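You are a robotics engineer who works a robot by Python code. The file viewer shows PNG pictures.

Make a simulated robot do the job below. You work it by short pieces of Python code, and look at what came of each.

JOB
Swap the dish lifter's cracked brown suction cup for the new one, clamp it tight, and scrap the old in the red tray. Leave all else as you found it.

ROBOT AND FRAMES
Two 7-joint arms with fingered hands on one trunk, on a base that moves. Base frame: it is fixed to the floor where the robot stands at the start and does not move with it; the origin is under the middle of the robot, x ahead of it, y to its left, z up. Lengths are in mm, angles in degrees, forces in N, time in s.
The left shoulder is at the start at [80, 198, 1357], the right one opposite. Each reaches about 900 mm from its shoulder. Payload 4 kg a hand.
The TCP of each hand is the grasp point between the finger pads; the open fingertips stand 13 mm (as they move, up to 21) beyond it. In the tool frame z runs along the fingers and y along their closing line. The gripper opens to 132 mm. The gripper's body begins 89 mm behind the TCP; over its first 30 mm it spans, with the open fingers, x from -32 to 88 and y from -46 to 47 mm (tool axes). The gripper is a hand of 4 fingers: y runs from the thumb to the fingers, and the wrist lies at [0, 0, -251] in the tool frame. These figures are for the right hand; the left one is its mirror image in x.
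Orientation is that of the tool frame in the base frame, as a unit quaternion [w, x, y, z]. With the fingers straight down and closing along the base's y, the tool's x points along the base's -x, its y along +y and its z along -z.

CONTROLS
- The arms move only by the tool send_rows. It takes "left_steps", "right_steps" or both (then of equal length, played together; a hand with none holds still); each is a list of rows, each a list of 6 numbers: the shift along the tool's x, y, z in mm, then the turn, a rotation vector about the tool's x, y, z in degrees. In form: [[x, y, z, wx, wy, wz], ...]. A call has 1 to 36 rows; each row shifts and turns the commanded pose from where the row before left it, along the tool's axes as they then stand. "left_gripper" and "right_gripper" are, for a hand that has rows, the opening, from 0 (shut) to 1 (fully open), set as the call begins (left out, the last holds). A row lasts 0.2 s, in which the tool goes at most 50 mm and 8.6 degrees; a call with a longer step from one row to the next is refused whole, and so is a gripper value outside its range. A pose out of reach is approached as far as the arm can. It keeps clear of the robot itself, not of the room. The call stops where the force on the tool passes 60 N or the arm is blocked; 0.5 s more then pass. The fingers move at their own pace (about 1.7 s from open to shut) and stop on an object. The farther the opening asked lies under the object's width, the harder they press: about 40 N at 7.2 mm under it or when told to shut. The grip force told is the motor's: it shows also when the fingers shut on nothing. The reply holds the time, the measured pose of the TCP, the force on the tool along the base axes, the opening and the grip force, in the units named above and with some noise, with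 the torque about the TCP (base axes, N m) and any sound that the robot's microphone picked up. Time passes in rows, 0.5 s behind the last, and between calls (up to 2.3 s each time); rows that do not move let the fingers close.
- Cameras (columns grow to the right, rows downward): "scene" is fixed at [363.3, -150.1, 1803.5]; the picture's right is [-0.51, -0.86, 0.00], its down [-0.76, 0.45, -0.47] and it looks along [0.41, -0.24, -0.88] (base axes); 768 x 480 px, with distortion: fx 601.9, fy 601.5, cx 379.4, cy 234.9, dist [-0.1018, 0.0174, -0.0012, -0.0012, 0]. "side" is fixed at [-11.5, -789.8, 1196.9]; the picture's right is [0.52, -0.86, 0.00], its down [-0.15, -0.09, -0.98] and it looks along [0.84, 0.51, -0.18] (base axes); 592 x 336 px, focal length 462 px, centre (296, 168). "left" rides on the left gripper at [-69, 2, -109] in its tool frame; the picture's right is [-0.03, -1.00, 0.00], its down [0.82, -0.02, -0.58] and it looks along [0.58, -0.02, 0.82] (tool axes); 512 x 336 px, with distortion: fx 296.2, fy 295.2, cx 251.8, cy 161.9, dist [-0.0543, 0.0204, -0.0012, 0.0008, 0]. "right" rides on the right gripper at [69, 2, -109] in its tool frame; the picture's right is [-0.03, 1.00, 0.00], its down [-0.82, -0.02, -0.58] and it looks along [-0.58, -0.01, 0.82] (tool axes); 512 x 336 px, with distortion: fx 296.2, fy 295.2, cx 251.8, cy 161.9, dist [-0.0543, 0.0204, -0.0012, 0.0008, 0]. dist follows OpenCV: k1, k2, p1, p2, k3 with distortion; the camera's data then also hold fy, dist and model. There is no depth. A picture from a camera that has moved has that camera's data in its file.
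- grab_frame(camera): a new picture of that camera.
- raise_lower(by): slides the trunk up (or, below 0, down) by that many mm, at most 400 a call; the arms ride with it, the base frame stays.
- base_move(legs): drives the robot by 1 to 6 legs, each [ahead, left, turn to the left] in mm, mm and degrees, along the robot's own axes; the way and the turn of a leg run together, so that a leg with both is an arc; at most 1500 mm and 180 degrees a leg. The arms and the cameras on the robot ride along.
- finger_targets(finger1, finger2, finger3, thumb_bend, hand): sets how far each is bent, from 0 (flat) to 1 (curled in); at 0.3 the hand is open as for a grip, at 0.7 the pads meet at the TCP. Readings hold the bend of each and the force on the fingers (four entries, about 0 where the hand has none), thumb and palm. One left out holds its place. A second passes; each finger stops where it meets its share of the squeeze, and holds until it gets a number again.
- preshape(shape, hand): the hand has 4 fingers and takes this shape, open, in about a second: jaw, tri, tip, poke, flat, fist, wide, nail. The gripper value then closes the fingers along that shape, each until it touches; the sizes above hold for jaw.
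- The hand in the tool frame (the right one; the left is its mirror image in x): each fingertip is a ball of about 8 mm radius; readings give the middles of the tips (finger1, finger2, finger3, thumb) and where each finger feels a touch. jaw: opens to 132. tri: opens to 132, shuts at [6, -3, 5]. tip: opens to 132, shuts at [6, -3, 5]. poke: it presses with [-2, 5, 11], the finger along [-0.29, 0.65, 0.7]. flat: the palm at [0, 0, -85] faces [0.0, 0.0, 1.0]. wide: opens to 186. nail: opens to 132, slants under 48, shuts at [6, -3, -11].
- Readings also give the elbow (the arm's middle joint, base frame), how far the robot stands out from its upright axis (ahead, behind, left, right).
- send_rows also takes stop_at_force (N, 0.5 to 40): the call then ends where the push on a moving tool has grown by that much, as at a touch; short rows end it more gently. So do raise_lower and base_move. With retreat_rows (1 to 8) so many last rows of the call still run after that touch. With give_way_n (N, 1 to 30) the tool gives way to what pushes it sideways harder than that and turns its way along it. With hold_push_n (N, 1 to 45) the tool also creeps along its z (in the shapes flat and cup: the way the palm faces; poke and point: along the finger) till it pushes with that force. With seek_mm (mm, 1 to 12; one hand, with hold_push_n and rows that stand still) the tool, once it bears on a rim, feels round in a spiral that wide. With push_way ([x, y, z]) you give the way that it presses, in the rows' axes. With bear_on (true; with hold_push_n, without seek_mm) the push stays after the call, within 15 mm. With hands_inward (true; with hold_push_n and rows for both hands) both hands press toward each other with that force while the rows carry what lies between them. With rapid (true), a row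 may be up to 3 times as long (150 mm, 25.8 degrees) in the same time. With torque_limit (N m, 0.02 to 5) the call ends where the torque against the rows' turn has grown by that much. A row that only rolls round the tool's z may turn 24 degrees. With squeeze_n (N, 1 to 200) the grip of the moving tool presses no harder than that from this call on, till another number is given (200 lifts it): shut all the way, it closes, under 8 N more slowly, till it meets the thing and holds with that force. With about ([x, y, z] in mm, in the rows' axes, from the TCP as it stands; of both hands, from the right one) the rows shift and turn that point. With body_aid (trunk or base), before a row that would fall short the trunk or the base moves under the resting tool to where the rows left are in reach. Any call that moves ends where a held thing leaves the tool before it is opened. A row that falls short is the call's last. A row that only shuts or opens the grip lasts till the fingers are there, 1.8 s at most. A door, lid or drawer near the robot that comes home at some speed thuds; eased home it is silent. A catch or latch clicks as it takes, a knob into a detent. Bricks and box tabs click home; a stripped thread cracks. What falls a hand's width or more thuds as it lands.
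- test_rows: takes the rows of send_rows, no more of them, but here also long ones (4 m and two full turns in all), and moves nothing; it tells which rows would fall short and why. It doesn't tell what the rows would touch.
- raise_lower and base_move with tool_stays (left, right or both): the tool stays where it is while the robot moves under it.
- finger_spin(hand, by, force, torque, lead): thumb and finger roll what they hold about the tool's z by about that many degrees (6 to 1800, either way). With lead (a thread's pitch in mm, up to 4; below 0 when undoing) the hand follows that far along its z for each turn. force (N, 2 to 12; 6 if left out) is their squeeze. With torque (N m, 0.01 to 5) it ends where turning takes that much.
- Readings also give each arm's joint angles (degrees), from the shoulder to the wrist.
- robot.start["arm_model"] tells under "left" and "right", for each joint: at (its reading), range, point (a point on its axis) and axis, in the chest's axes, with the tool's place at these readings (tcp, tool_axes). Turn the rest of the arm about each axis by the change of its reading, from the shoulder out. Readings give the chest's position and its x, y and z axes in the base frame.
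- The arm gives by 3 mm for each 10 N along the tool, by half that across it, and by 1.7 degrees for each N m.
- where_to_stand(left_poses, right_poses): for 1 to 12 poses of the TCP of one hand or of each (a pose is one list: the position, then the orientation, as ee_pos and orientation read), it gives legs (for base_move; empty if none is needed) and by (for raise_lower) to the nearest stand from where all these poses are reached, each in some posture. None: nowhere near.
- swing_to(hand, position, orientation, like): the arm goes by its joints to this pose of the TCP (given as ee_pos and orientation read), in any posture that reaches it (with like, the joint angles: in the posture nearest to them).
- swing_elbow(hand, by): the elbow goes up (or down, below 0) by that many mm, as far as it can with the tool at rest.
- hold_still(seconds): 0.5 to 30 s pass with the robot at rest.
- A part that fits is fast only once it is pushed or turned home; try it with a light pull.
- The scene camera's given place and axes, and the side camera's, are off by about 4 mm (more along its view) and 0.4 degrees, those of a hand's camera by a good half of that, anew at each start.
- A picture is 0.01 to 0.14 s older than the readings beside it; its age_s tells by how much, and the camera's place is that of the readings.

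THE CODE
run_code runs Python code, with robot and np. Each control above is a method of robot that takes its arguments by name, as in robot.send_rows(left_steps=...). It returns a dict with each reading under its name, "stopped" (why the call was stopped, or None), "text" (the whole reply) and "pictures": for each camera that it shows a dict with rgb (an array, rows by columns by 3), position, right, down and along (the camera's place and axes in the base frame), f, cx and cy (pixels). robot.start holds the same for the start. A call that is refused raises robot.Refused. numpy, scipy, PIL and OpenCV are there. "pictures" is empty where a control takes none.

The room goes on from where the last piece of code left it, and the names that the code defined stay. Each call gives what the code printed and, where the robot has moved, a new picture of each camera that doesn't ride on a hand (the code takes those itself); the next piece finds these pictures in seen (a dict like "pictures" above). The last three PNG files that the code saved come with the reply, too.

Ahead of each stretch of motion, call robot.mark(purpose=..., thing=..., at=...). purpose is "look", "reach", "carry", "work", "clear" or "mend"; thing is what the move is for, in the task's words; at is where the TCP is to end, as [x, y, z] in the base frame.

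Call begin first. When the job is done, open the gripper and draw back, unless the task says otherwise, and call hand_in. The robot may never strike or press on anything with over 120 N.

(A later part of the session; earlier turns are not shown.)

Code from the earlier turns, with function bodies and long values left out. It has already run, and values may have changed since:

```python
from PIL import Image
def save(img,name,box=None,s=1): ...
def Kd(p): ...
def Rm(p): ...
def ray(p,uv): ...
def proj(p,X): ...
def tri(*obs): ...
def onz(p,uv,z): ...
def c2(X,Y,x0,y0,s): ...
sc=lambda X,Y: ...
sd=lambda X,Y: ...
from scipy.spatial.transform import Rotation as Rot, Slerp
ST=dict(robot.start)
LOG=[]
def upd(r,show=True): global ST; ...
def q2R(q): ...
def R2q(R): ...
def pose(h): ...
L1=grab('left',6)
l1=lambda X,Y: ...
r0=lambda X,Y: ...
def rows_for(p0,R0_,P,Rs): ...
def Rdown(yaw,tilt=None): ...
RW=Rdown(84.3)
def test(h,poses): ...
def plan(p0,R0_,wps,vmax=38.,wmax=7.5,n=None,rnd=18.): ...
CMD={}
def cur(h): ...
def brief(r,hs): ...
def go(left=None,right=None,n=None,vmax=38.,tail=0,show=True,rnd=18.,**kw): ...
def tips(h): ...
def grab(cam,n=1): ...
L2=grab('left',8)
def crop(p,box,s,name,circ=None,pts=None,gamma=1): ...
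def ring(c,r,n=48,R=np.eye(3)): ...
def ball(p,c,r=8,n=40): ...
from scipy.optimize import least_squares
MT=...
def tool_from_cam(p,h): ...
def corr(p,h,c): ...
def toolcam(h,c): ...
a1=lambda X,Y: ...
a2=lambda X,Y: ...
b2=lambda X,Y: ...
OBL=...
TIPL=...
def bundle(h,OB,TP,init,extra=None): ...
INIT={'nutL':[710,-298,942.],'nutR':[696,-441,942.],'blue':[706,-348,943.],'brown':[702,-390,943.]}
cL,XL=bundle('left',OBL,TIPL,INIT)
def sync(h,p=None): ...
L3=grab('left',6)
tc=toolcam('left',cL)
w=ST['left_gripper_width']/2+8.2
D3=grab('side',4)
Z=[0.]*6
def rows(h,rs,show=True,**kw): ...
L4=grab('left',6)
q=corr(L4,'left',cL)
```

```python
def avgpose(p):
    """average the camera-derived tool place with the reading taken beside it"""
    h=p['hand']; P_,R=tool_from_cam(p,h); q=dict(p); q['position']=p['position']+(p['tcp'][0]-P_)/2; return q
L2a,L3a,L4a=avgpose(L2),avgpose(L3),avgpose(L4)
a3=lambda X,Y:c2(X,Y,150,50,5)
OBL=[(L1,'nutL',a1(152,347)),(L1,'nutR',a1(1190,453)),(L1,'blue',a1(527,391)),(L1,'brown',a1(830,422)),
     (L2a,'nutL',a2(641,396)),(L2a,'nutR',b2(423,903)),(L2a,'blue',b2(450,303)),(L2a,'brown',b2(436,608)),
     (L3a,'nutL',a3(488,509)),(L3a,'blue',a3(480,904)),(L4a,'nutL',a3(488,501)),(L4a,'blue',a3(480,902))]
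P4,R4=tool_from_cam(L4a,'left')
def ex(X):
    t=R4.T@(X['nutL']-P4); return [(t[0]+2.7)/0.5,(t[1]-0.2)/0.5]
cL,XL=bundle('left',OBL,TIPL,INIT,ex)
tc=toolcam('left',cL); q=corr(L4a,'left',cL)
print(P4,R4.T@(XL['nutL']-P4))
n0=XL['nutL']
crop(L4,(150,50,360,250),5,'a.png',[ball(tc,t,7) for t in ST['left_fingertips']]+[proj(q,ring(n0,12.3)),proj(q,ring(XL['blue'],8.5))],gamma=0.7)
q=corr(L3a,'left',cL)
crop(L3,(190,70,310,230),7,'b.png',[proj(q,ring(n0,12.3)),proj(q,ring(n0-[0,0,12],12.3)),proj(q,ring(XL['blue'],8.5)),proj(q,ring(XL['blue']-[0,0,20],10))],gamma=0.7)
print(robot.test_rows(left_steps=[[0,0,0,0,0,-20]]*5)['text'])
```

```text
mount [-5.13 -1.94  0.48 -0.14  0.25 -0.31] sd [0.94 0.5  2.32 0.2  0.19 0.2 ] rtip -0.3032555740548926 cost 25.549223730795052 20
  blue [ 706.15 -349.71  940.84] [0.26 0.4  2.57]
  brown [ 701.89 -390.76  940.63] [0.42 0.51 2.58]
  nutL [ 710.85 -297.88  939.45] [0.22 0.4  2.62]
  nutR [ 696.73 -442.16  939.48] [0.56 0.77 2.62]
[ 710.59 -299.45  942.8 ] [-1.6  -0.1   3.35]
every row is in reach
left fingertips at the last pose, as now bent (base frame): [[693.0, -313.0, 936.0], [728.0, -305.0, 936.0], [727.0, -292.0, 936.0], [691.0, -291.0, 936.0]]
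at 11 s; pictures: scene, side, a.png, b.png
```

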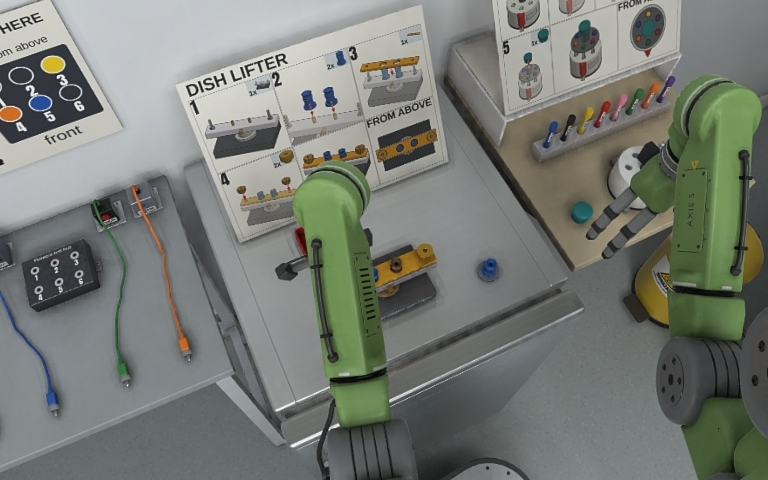

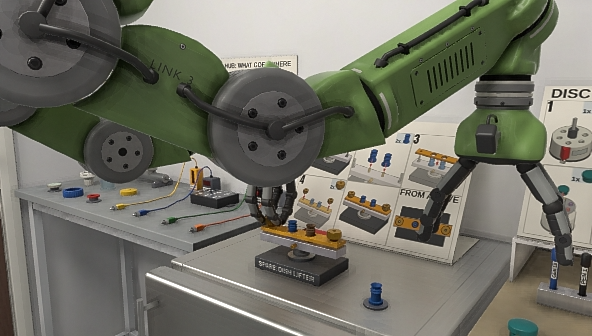

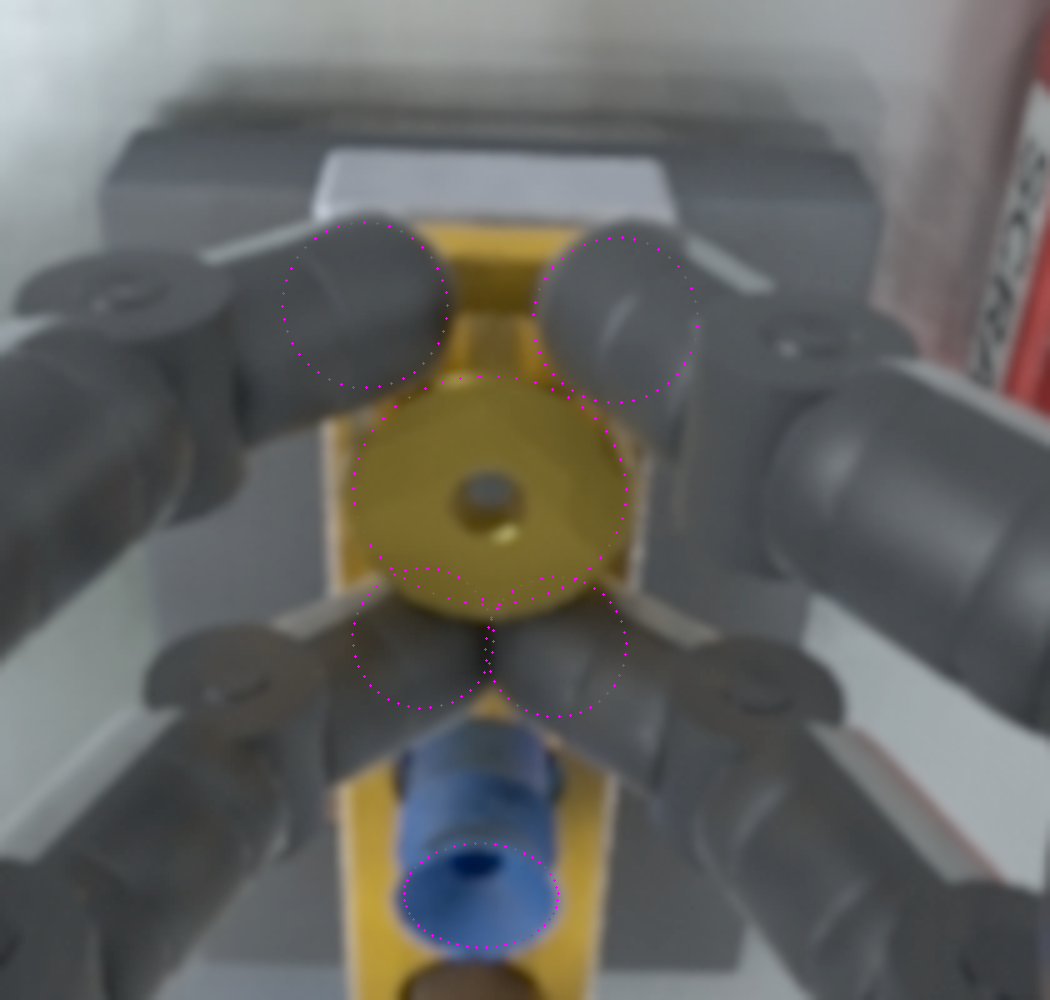

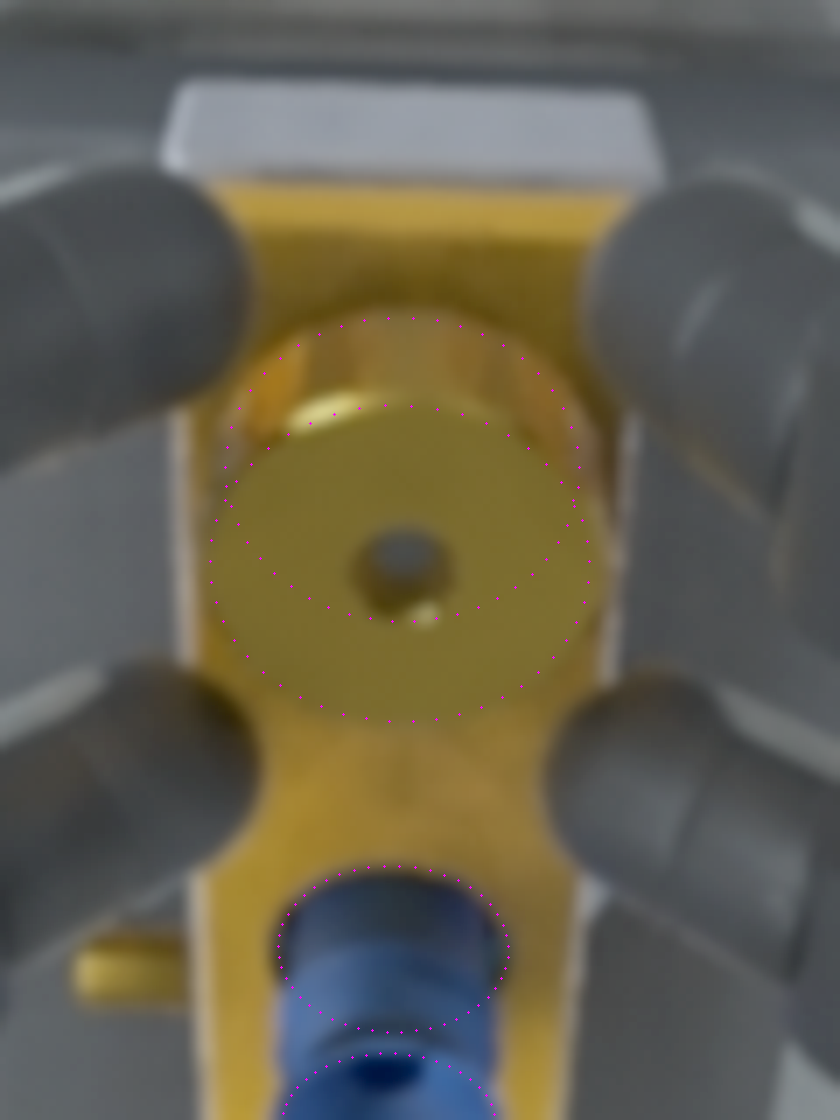

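```python
robot.mark(purpose='reach',thing='left thumb nut',at=[729,-304,940])
r=rows('left',[Z,[-3,0,0,0,0,0],[-9,0,1.5,0,0,0],[-7.7,0,1.5,0,0,0]],left_gripper=0.26,show=False)
L5=grab('left',4)
def strokes(deg,step=22.):
    n=int(np.ceil(abs(deg)/step+0.8)); w=np.ones(n)
    if n>2: w[0]=w[-1]=0.6
    return w/w.sum()*deg
try:
    r=rows('left',[[0,0,0,0,0,a] for a in strokes(100)],about=[18,0,0])
except robot.Refused as e: print('refused',e)
L6=grab('left',4)
def inhand(p,uv,z):
    tc=toolcam(p['hand'],CAL[p['hand']]); return onz(tc,uv,z)
CAL={'left':cL}
ims=[]
for p in (L5,L6):
    q=corr(avgpose(p),'left',cL); P_,R_=tool_from_cam(avgpose(p),'left'); print(P_,R_.T@(n0-P_))
    ims.append(crop(p,(170,80,340,260),4,None,[ball(tc,t,7.3) for t in p['tips']]+[proj(q,ring(n0,13))],gamma=0.7))
Image.fromarray(np.hstack(ims)).save('a.png')
```

```text
refused row 1 steps farther than a row can; nothing moved
[ 710.71 -279.29  939.43] [18.48 -1.94  0.06]
[ 710.71 -279.29  939.43] [18.48 -1.94  0.06]
at 13 s; pictures: scene, side, a.png
```

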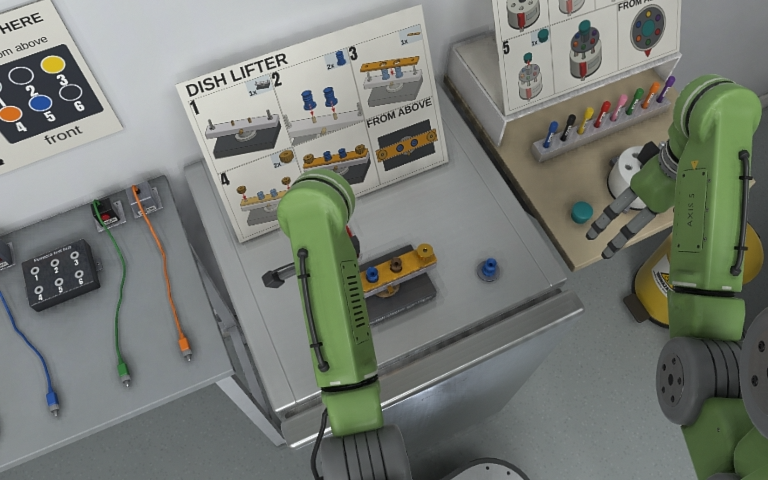

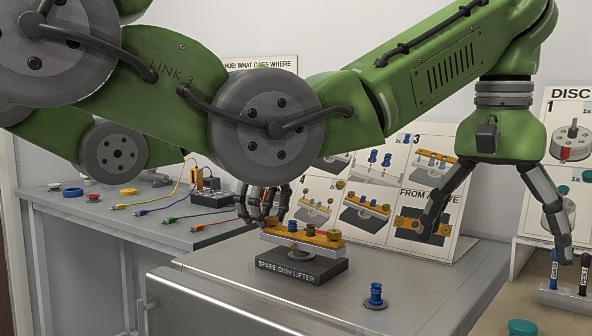

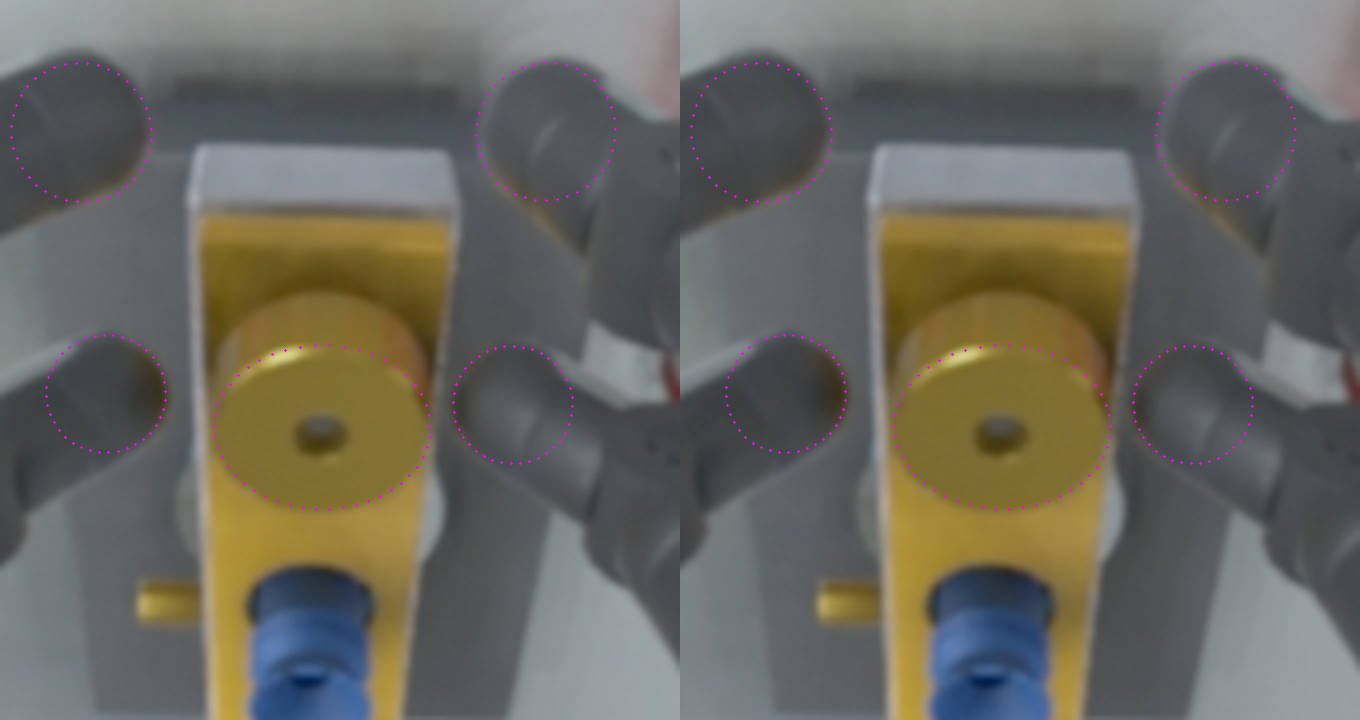

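```python
def roll_rows(deg,ax,step=18.,shift=(0,0,0),dz=0.,lead_in=False):
    """rows that turn about the tool's z through tool point ax, with a shift (in the first tool axes) spread over the first rows"""
    a=np.cumsum(strokes(deg,step)); ax=np.array([ax[0],ax[1],0.]); P=[];Rs=[]
    for i,t in enumerate(a):
        R=Rot.from_euler('z',t,degrees=True).as_matrix(); k=min(1,(i+1)/2)
        P.append(ax-R@ax+np.array(shift)*k+np.array([0,0,dz*t/deg])); Rs.append(R)
    return rows_for(np.zeros(3),np.eye(3),P,Rs)
r=rows('left',roll_rows(100,(18,0),shift=(0.5,-1.9,0.5)),rapid=True)
L6=grab('left',4)
def show(p,c,name='a.png',r=13,box=(170,80,340,260),s=5):
    h=p['hand']; q=corr(avgpose(p),h,CAL[h]); P_,R_=tool_from_cam(avgpose(p),h); print('tcp',P_,'thing in tool',R_.T@(np.array(c)-P_))
    return crop(p,box,s,name,[ball(toolcam(h,CAL[h]),t,7.3) for t in p['tips']]+[proj(q,ring(c,r))],gamma=0.7)
_=show(L6,n0)
```

```text
t 14.7 stopped: None
   left_ee_pos: [730.1, -302.9, 939.9]
   left_orientation: [0.002, 0.134, 0.991, -0.001]
   left_force: [0.0, -0.1, -0.2]
   left_wrist_torque: [0.01, 0.01, 0.0]
   left_gripper_width: 33.7
   left_finger_force: 0.1
   left_bend: [0.6, 0.6, 0.6, 0.6]
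   left_finger forces: [0.1, 0.0, 0.1, 0.0, 0.0, 0.0]
   left_fingertips: [[-17.9, 24.7, 5.0], [17.9, 24.9, 5.5], [17.5, -25.4, 5.0], [-19.1, -24.6, 6.2]]
   left_joint angles: [-20.6, 9.9, 46.8, 51.3, 127.8, 137.7, -137.2]
   left joints allow a turn about the tool's z of: [40.0, -320.0]
tcp [ 730.18 -303.62  939.83] thing in tool [20.16  0.33  0.31]
at 15 s; pictures: scene, side, a.png
```

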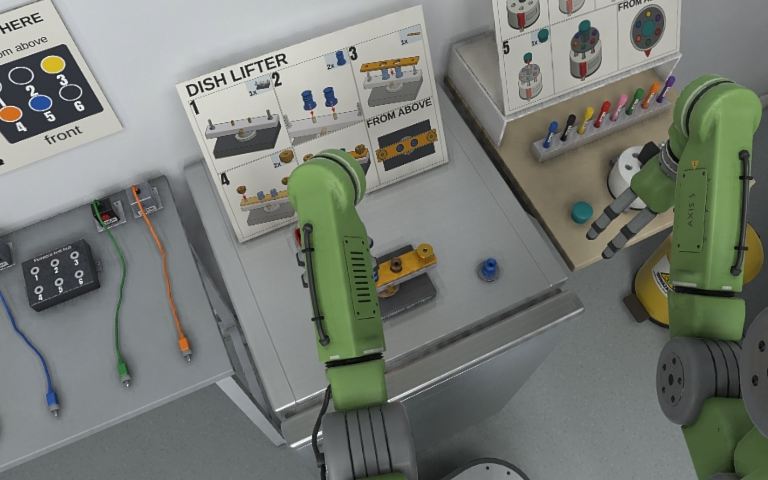

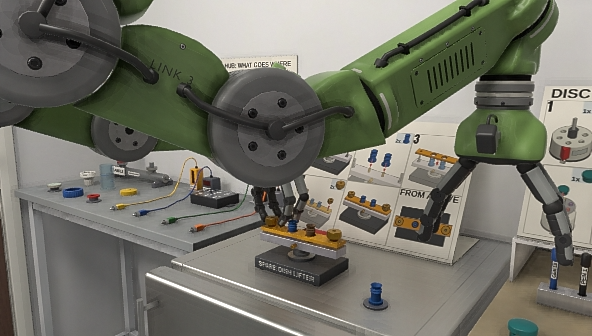

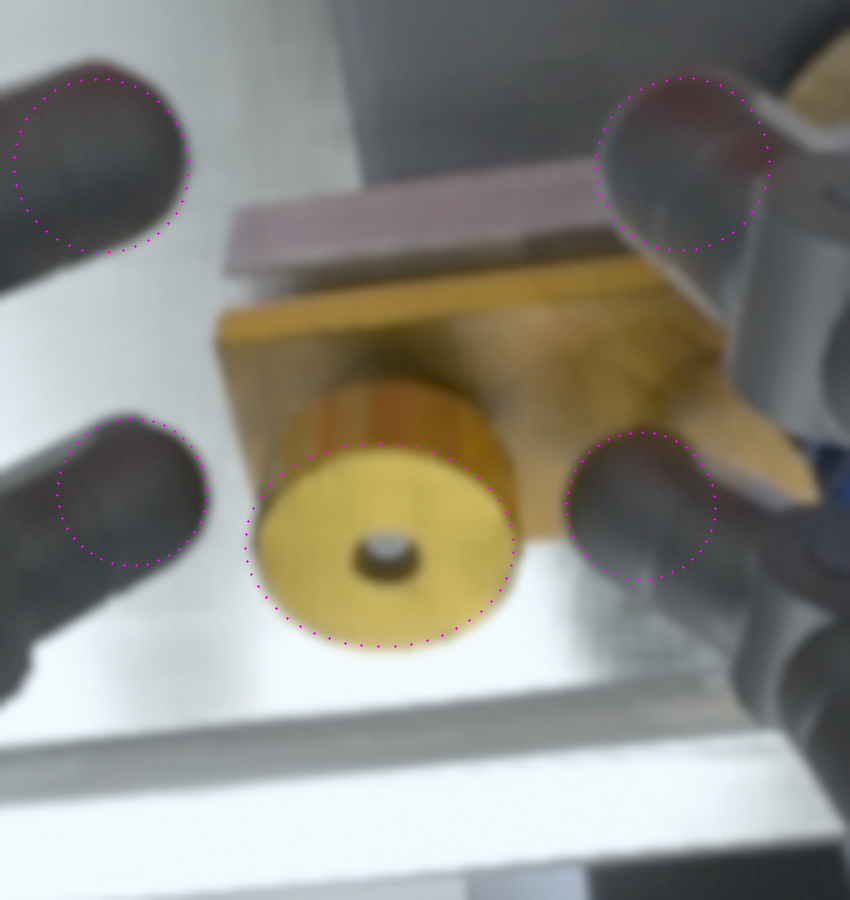

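```python
def axtorque(h,ax):
    p,R=pose(h); F=np.array(ST.get(h+'_force')); T=np.array(ST[h+'_wrist_torque']); d=R@np.array([ax[0],ax[1],5.])/1000
    return (T-np.cross(d,F))[2]
def line(h,ax):
    p,R=pose(h); yaw=np.degrees(np.arctan2(-R[1,0],-R[0,0]))
    print(f"t={ST['time_s']} stop={ST['stopped']} axis={p+R@np.array([ax[0],ax[1],0])} yaw={yaw:.1f} F={ST[h+'_force']} Tz={axtorque(h,ax):.3f} grip={ST[h+'_finger_force']} ff={ST[h+'_finger forces']}",ST.get(h+'_touch') if (h+'_touch') in LOG[-1] else '',LOG[-1].get('sound',''))
robot.mark(purpose='work',thing='unscrew the left thumb nut',at=[728,-303,939])
r=rows('left',[[2.0,0,0.5,0,0,0],Z,Z,Z],left_gripper=0.0,squeeze_n=30)
AX=(18,0)
for a in (-4,-6,-14):
    n=int(np.ceil(abs(a)/5)); r=rows('left',[[0,0,0,0,0,a/n]]*n,about=[18,0,0],torque_limit=1.2,show=False); line('left',AX)
    if r['stopped']: break
print(r['text'])
L7=grab('left',4); _=show(L7,n0)
```

```text
t 16.0 stopped: None
   left_ee_pos: [728.6, -303.7, 938.0]
   left_orientation: [0.001, 0.135, 0.991, -0.001]
   left_force: [-0.2, 0.6, 0.1]
   left_mean force: [-0.11, 0.11, 0.33]
   left_wrist_torque: [0.01, 0.02, 0.0]
   left_gripper_width: 5.2
   left_finger_force: 0.0
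   left_bend: [0.68, 0.62, 0.63, 0.7]
   left_finger forces: [0.0, 0.4, 0.6, 0.0, 0.0, 0.0]
   left_fingertips: [[-18.3, 11.2, 6.4], [17.7, 21.3, 6.2], [18.4, -18.6, 5.5], [-17.9, -4.8, 4.9]]
   left_touch: [-, [19.0, 13.0, 6.6], [17.0, -12.1, 6.6], -]
   left_joint angles: [-20.7, 9.4, 47.0, 51.6, 127.7, 137.8, -137.2]
   left joints allow a turn about the tool's z of: [40.0, -320.0]
t=16.7 stop=None axis=[ 710.38 -297.91  937.1 ] yaw=-11.8 F=[0.0, -0.8, -2.5] Tz=-0.024 grip=29.4 ff=[0.0, 25.0, 25.8, 0.0, 0.1, 0.0] [None, [19.3, 13.2, 3.9], [17.8, -12.3, 5.2], None] 
t=17.4 stop=None axis=[ 711.69 -299.64  936.6 ] yaw=-5.6 F=[1.2, -0.3, -2.6] Tz=-0.013 grip=29.9 ff=[0.1, 26.9, 26.7, 0.0, 0.0, 0.0] [None, [19.0, 12.9, 3.7], [17.4, -12.1, 4.6], None] 
t=18.3 stop=None axis=[ 711.2  -298.26  937.7 ] yaw=8.5 F=[0.4, -0.8, -1.3] Tz=-0.045 grip=30.3 ff=[0.1, 27.0, 27.4, 0.0, 0.1, 0.0] [None, [18.9, 12.7, 4.0], [17.5, -11.7, 5.2], None] 
time_s: 18.3
left_ee_pos: [729.0, -295.6, 937.7]
left_orientation: [0.0, -0.074, 0.997, -0.001]
left_force: [0.4, -0.8, -1.3]
left_wrist_torque: [-0.02, -0.05, -0.03]
left_gripper_width: 4.9
left_finger_force: 30.3
left_shape: tip
left_bend: [0.71, 0.65, 0.65, 0.71]
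left_finger forces: [0.1, 27.0, 27.4, 0.0, 0.1, 0.0]
left_fingertips: [[-18.1, 7.0, 4.5], [18.2, 18.6, 4.0], [17.3, -15.8, 5.2], [-19.0, -1.7, 3.0]]
left_touch: [-, [18.9, 12.7, 4.0], [17.5, -11.7, 5.2], -]
left_joint angles: [-19.9, 10.3, 43.7, 55.1, 126.2, 139.9, -115.5]
left_elbow: [445.9, -192.8, 1125.5]
right_ee_pos: [541.2, -721.5, 1021.8]
right_orientation: [0.0, 0.001, 1.0, 0.0]
right_force: [-0.7, -0.8, -0.1]
right_wrist_torque: [-0.01, 0.0, 0.0]
right_gripper_width: 131.6
right_finger_force: 0.1
right_shape: jaw
right_bend: [0.3, 0.3, 0.3, 0.3]
right_finger forces: [0.1, 0.0, 0.0, 0.1, 0.1, 0.0]
right_fingertips: [[18.1, 74.4, 4.6], [-18.0, 74.2, 5.0], [-17.7, -73.9, 5.6], [17.9, -74.3, 4.3]]
right_joint angles: [35.8, -40.4, 94.5, 64.0, 106.1, 163.7, -19.8]
right_elbow: [308.5, -553.3, 1162.0]
left joints allow a turn about the tool's z of: [60.0, -300.0]
trunk travel left (down, up): [-767.0, 73.0]
robot x, y, heading: [189.8, -327.9, -0.1]
stands out: [635.0, 275.0, 284.0, 477.0]
chest position: [193.3, -327.3, 1360.6]
chest axes: [[1.0, -0.0013, -0.002], [0.0013, 1.0, 0.0007], [0.002, -0.0007, 1.0]]
tcp [ 729.42 -295.25  936.97] thing in tool [18.76  0.08 -2.46]
at 18 s; pictures: scene, side, a.png
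```

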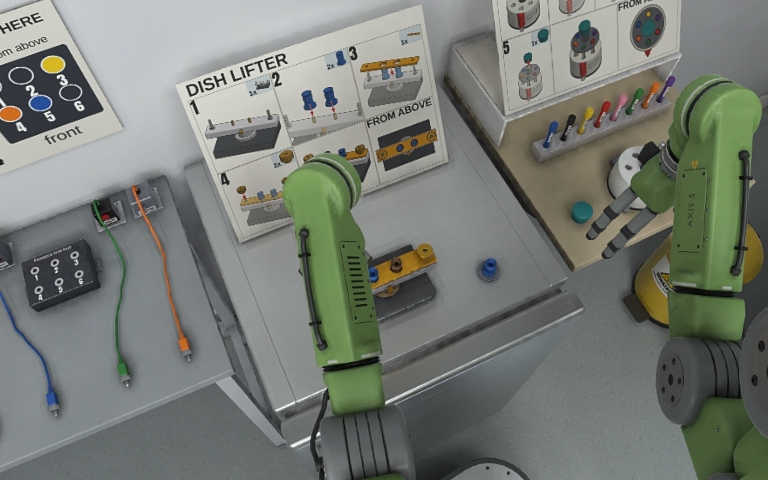

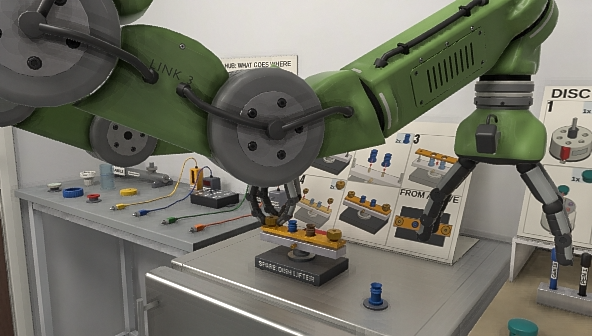

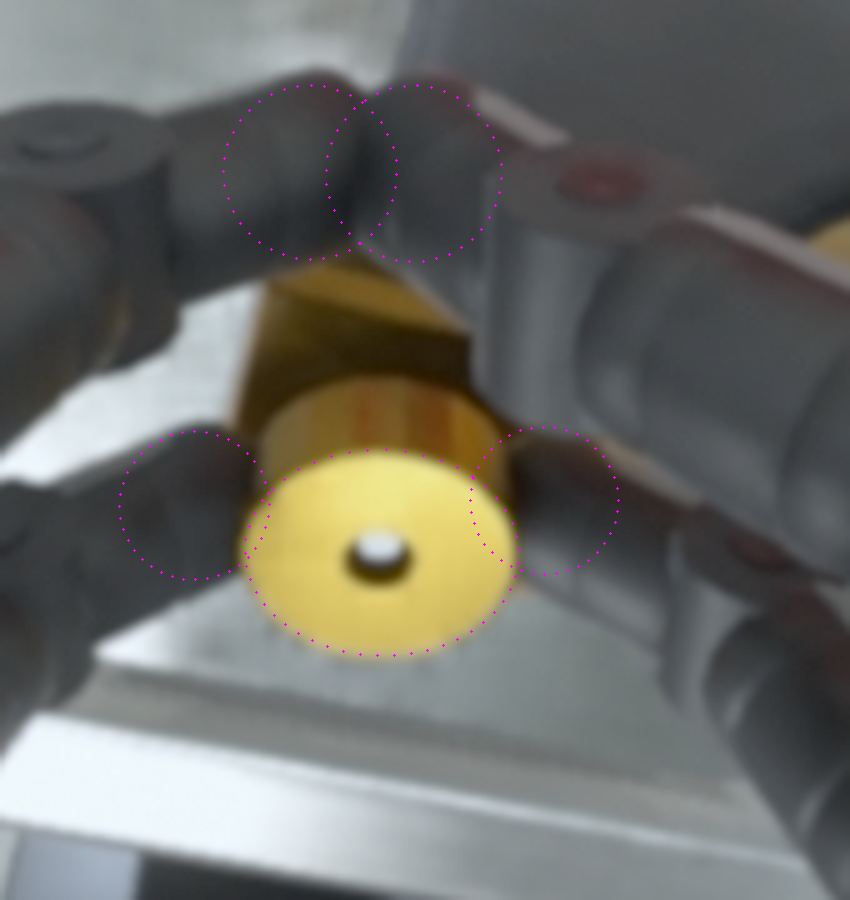

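```python
r=rows('left',roll_rows(-176,AX,step=14,dz=-0.8),rapid=True,show=False); line('left',AX)
L8=grab('left',4); _=show(L8,n0)
D8=grab('side',4); _=crop(D8,(235,190,355,270),9,'b.png')
```

```text
t=21.7 stop=None axis=[ 710.04 -297.86  937.34] yaw=-175.4 F=[0.7, 4.1, -1.2] Tz=-0.023 grip=30.2 ff=[0.1, 25.8, 30.1, 0.0, 0.0, 0.0] [None, [19.1, 12.3, 3.4], [18.2, -12.5, 5.3], None] 
tcp [ 692.31 -299.04  937.65] thing in tool [18.58  0.32 -1.75]
at 22 s; pictures: scene, side, a.png, b.png
```

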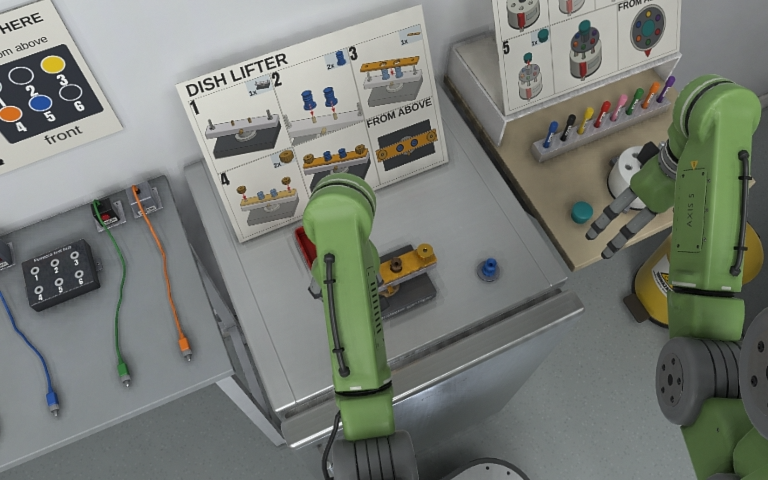

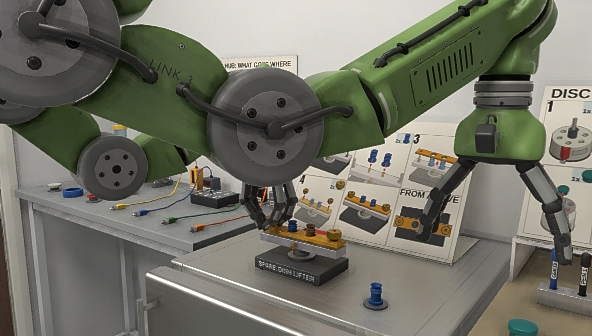

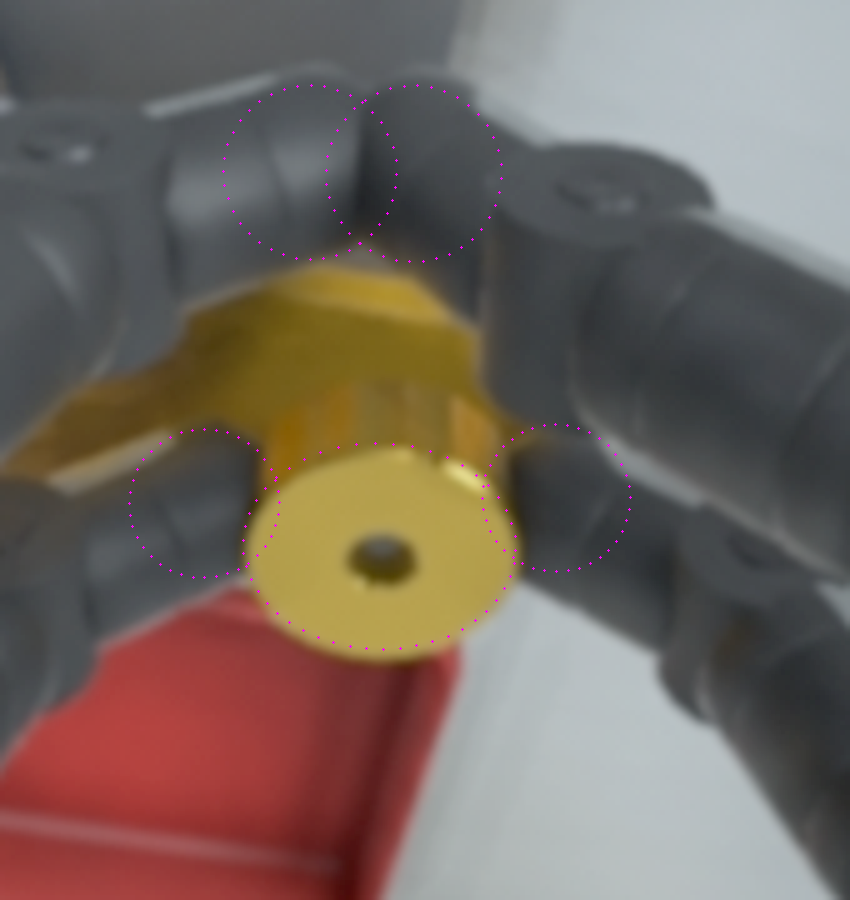

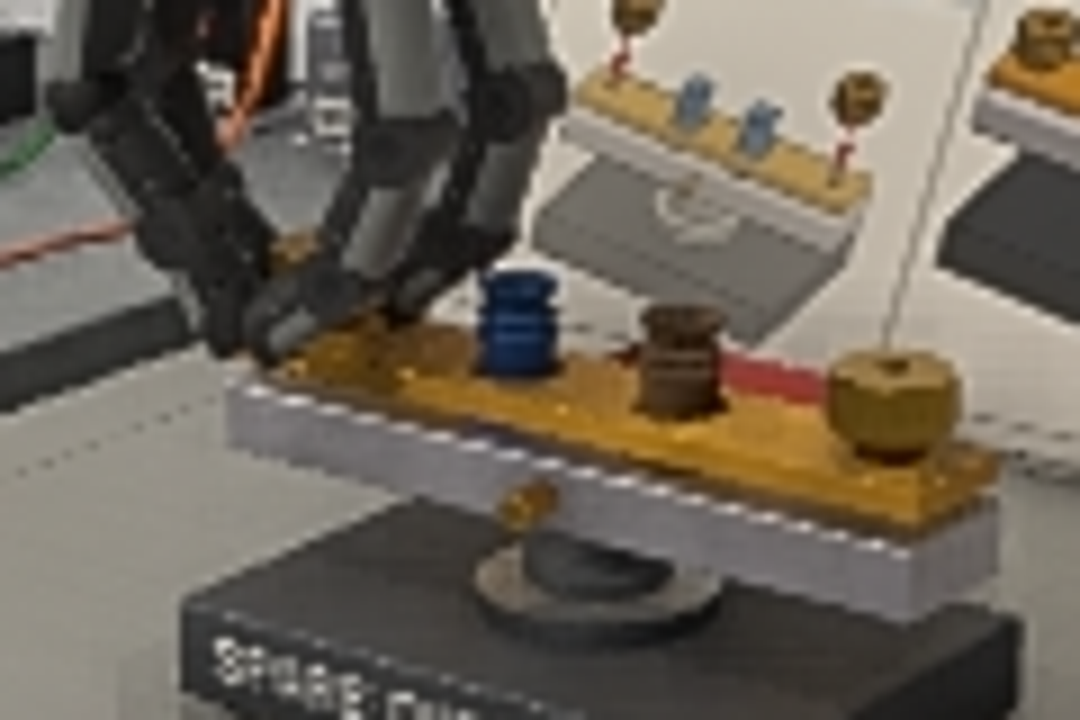

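```python
def undo_stroke(h,ax,deg=200,rise=1.1,pull=1.3,back=0.,op=0.245,sq=16,shift=(0,0,0)):
    rows(h,[Z,Z]+roll_rows(deg,ax,step=22,shift=shift,dz=back),rapid=True,show=False,**{h+'_gripper':op})
    p=grab(h); P_,R_=tool_from_cam(avgpose(p),h); print('  open: axis at',P_+R_@np.array([ax[0],ax[1],0]),'F',ST[h+'_force'],ST['stopped'])
    if ST['stopped']: return None
    r=rows(h,[Z],show=False,squeeze_n=sq,**{h+'_gripper':0.0}); print('  shut',ST['time_s'],ST[h+'_finger forces'],ST[h+'_force'])
    r=rows(h,roll_rows(-deg,ax,step=18,dz=-(rise+pull))+[Z,Z],rapid=True,show=False); line(h,ax); print('  mean F',r.get(h+'_mean force'))
    return r
ims=[]
for i in range(2):
    r=undo_stroke('left',AX,back=(0.,1.3)[i])
    p=grab('left',3); ims.append(show(p,n0,None,s=4))
    if r is None or r['stopped'] or r['left_mean force'][2]>-2: break
Image.fromarray(np.hstack(ims)).save('a.png')
D8=grab('side',4); _=crop(D8,(235,190,355,270),9,'b.png')
```

```text
open: axis at [ 708.89 -299.53  940.49] F [0.2, 0.7, -0.1] None
  shut 28.2 [0.0, 12.0, 12.1, 0.0, 0.0, 0.0] [-2.4, 0.2, -1.1]
t=31.3 stop=None axis=[ 710.34 -297.39  941.64] yaw=-175.2 F=[2.9, 2.6, -4.6] Tz=-0.012 grip=15.7 ff=[0.0, 13.0, 14.5, 0.0, 0.0, 0.0] [None, [18.1, 12.7, 3.1], [18.9, -11.6, 5.0], None] 
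  mean F [3.36, 2.34, -2.99]
tcp [ 692.66 -298.75  941.37] thing in tool [18.2   0.63  1.96]
  open: axis at [ 710.77 -300.31  940.3 ] F [0.3, -0.6, -0.3] None
  shut 40.8 [0.0, 13.2, 12.9, 0.1, 0.0, 0.1] [-0.6, 0.8, -2.0]
t=43.8 stop=None axis=[ 709.93 -298.38  941.35] yaw=-174.8 F=[-0.6, 3.2, -2.4] Tz=-0.018 grip=16.1 ff=[0.0, 12.2, 16.0, 0.1, 0.1, 0.0] [None, [19.1, 11.5, 4.4], [17.7, -13.2, 5.4], None] 
  mean F [-0.69, 3.47, -2.06]
tcp [ 692.36 -299.64  941.07] thing in tool [18.58 -0.14  1.53]
at 45 s; pictures: scene, side, a.png, b.png
```

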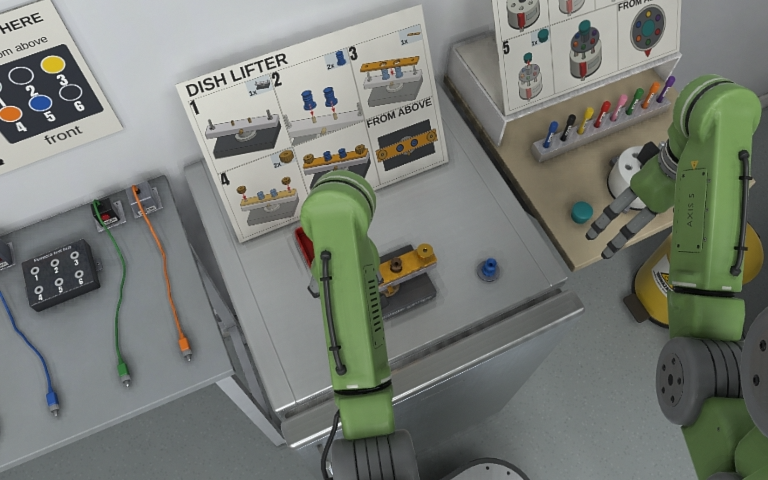

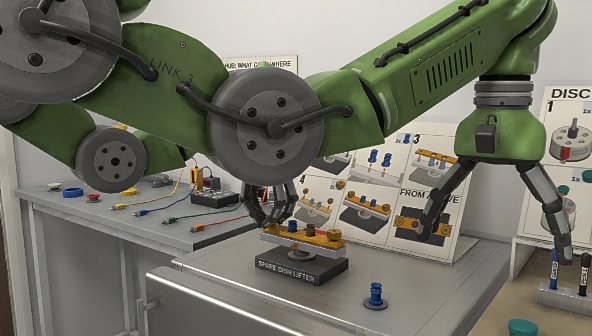

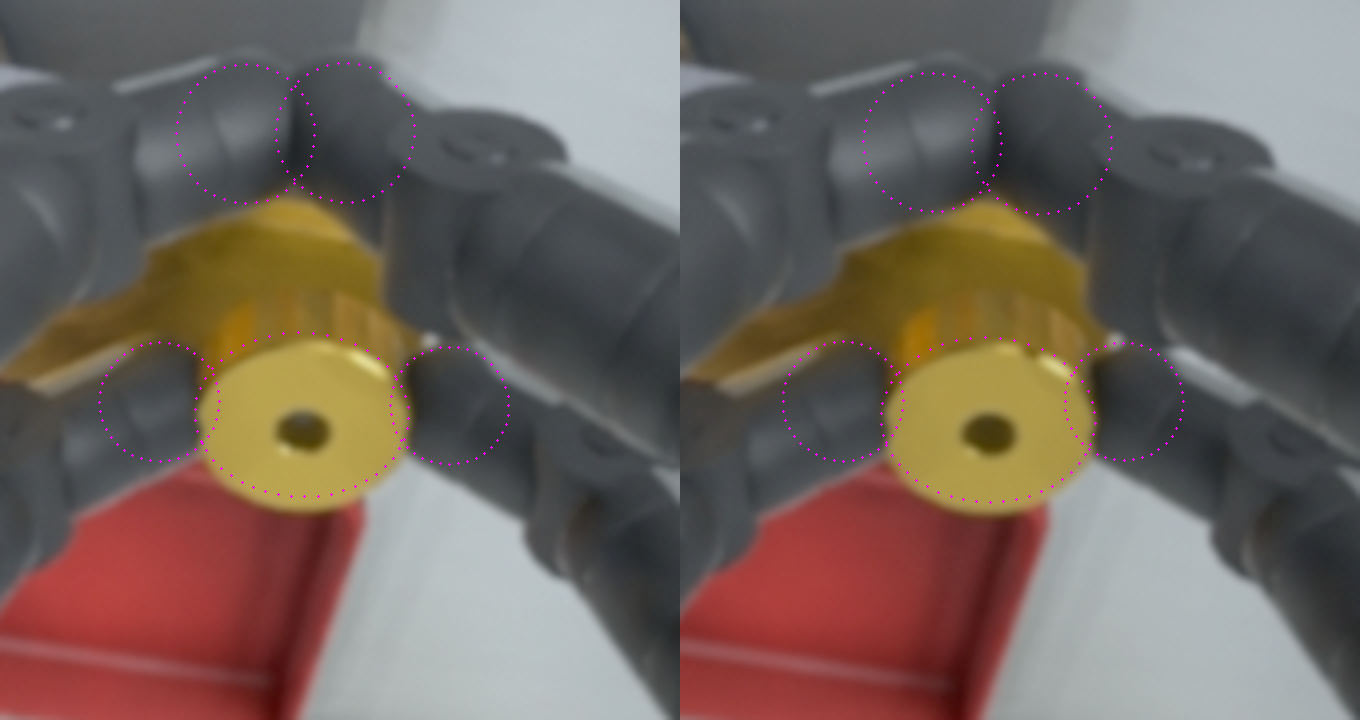

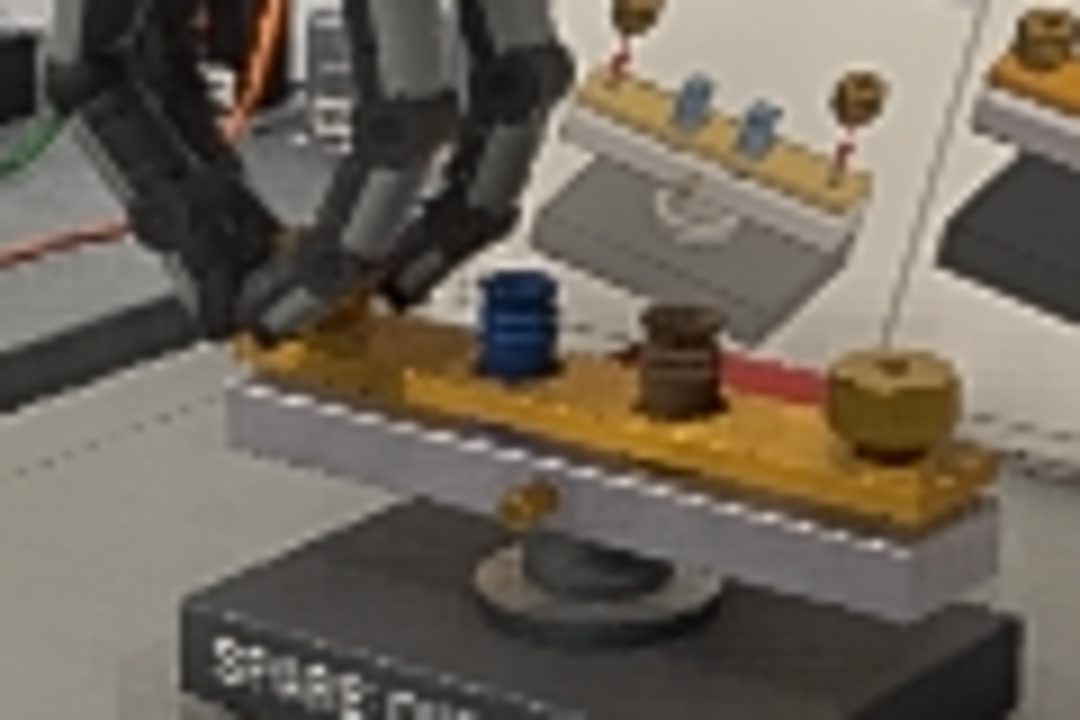

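```python
def undo_stroke(h,ax,deg=200,rise=1.1,pull=2.2,back=2.2,op=0.245,sq=16,wshift=(0,0,0)):
    sh=pose(h)[1].T@np.array(wshift,float)
    rows(h,[Z,Z]+roll_rows(deg,ax,step=24,shift=sh,dz=back),rapid=True,show=False,**{h+'_gripper':op})
    p,R=pose(h); s=f"  open: axis at {p+R@np.array([ax[0],ax[1],0])} F {ST[h+'_force']} {ST['stopped']}"
    if ST['stopped']: print(s); return None
    r=rows(h,[Z],show=False,squeeze_n=sq,**{h+'_gripper':0.0})
    r=rows(h,roll_rows(-deg,ax,step=20,dz=-(rise+pull))+[Z,Z],rapid=True,show=False); print(s); line(h,ax); print('  mean F',r.get(h+'_mean force'))
    return r
turnL=600; pics=[]
for i in range(3):
    r=undo_stroke('left',AX,back=1.3 if i==0 else 2.2,wshift=(0,0.8,0) if i==0 else (0,0,0)); turnL+=200
    pics.append(grab('left',1))
    if r is None or r['stopped'] or r['left_mean force'][2]>-1.8: break
print(turnL)
Image.fromarray(np.hstack([show(p,n0,None,s=3) for p in pics])).save('a.png')
D8=grab('side',4); _=crop(D8,(235,190,355,270),9,'b.png')
```

```text
open: axis at [ 709.58 -299.22  941.8 ] F [-1.1, 0.6, 0.1] None
t=59.1 stop=None axis=[ 710.44 -298.03  943.54] yaw=-175.3 F=[0.0, 3.5, -4.1] Tz=-0.033 grip=15.9 ff=[0.0, 11.8, 14.7, 0.1, 0.0, 0.1] [None, [17.7, 12.3, 4.5], [18.7, -12.9, 4.7], None] 
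  mean F [-0.84, 2.76, -3.53]
  open: axis at [ 710.99 -301.28  942.86] F [0.1, 0.0, 0.0] None
t=71.7 stop=None axis=[ 709.94 -297.09  944.64] yaw=-175.2 F=[-1.7, 3.5, -2.5] Tz=-0.005 grip=15.7 ff=[0.0, 12.5, 16.5, 0.0, 0.1, 0.1] [None, [18.9, 12.3, 5.1], [18.0, -12.3, 5.7], None] 
  mean F [-2.41, 3.77, -2.57]
  open: axis at [ 712.2  -298.84  944.51] F [-0.3, -1.1, 0.2] None
t=81.0 stop=None axis=[ 709.94 -298.39  945.96] yaw=-175.2 F=[-6.0, 2.4, -1.2] Tz=0.018 grip=15.7 ff=[0.0, 13.0, 16.0, 0.0, 0.0, 0.0] [None, [18.2, 12.3, 4.5], [18.7, -12.1, 4.6], None] 
  mean F [-4.59, 2.66, -1.66]
1200
tcp [ 692.87 -299.99  943.3 ] thing in tool [18.09 -0.64  3.87]
tcp [ 692.48 -298.82  944.34] thing in tool [18.37  0.63  4.91]
tcp [ 692.28 -299.87  944.82] thing in tool [18.7  -0.46  5.25]
at 81 s; pictures: scene, side, a.png, b.png
```

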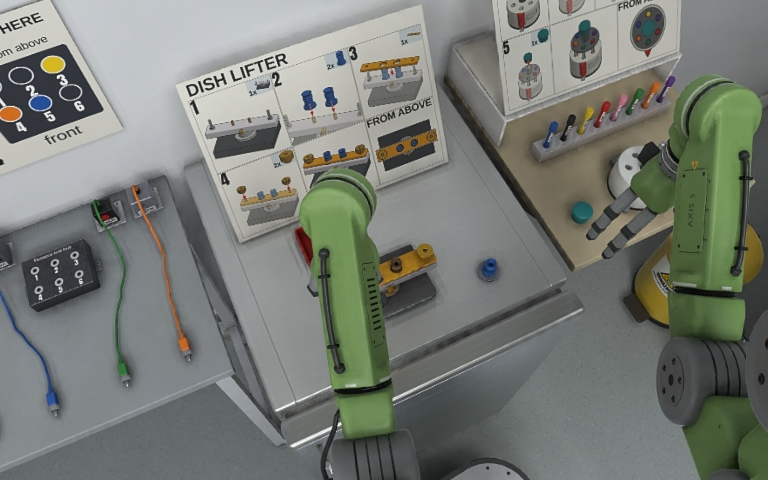

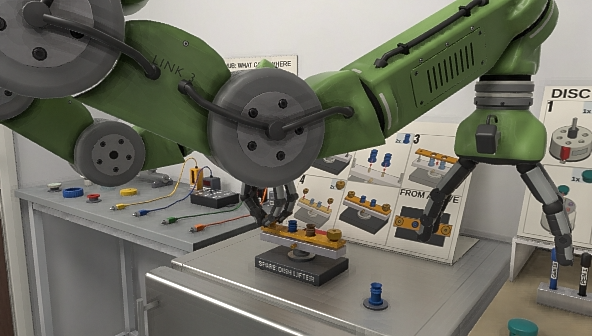

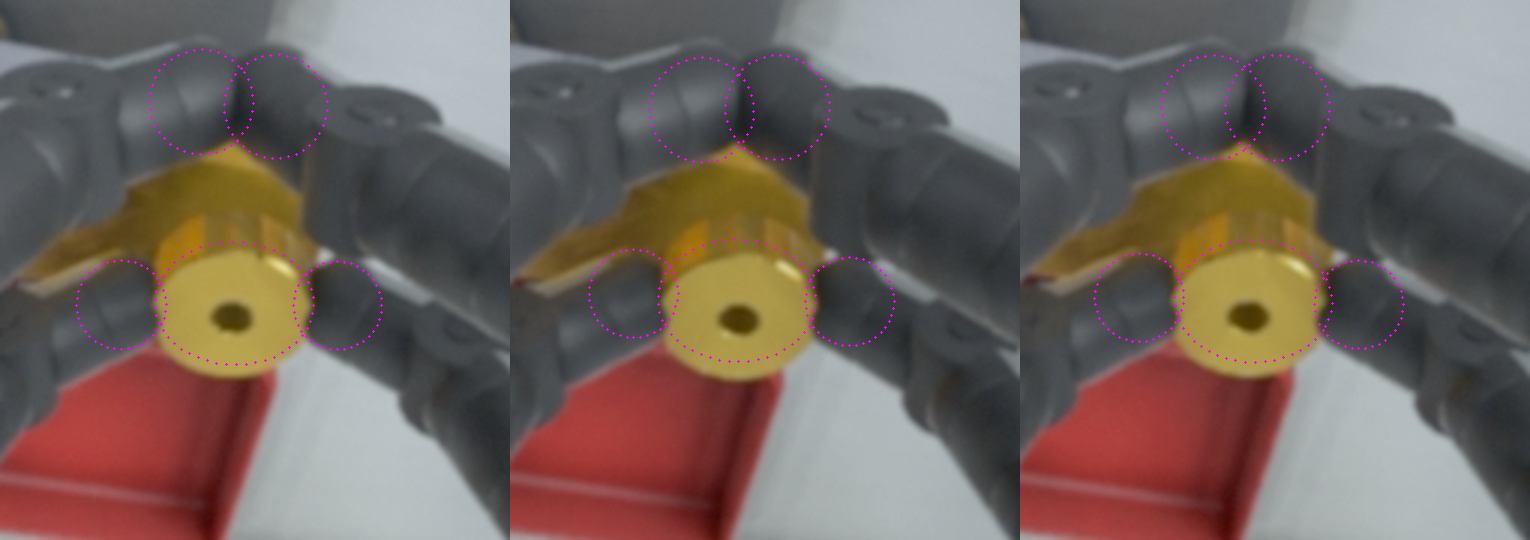

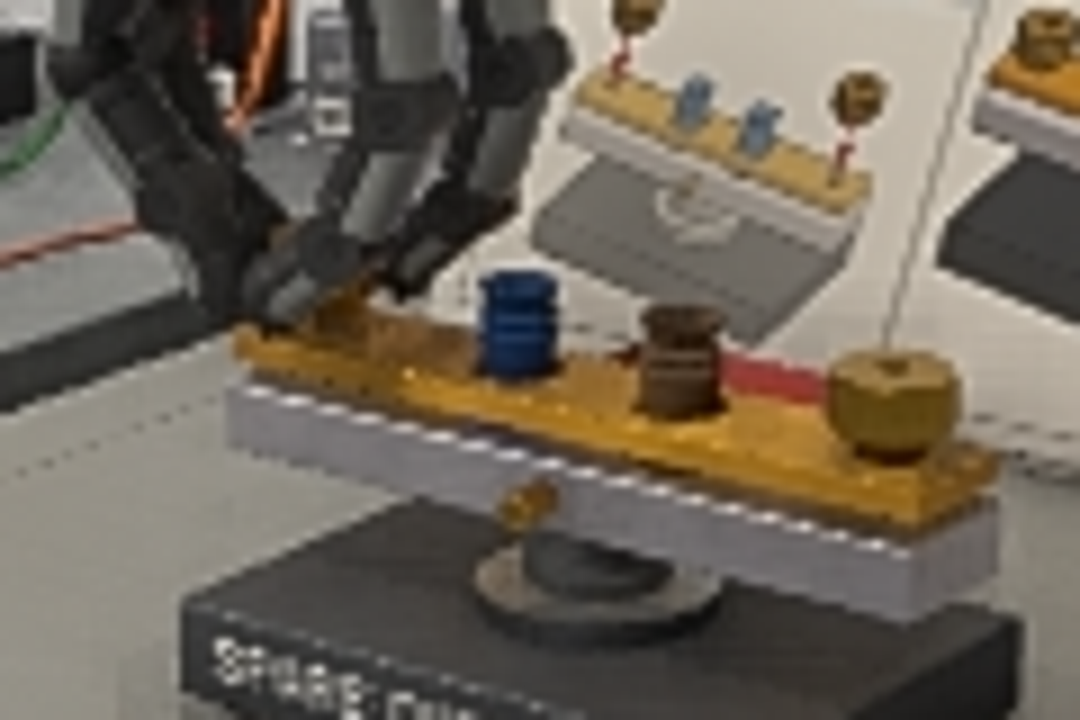

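```python
def wrows(h,ds,tail=2,**kw):
    """rows given as world shifts"""
    R=pose(h)[1]; return rows(h,[list(R.T@np.array(d,float))+[0,0,0] for d in ds]+[Z]*tail,**kw)
r=wrows('left',[(-0.9,0.6,1.0),(0,0,1.5)],show=False); line('left',AX); print(r['left_mean force'])
```

```text
t=81.9 stop=None axis=[ 709.84 -297.3   945.72] yaw=-175.5 F=[-1.1, 1.9, -7.4] Tz=-0.066 grip=16.0 ff=[0.0, 13.1, 14.1, 0.0, 0.0, 0.0] [None, [18.0, 12.8, 4.8], [19.0, -11.8, 5.3], None] 
[-1.31, 0.78, -7.57]
at 82 s; pictures: scene, side
```

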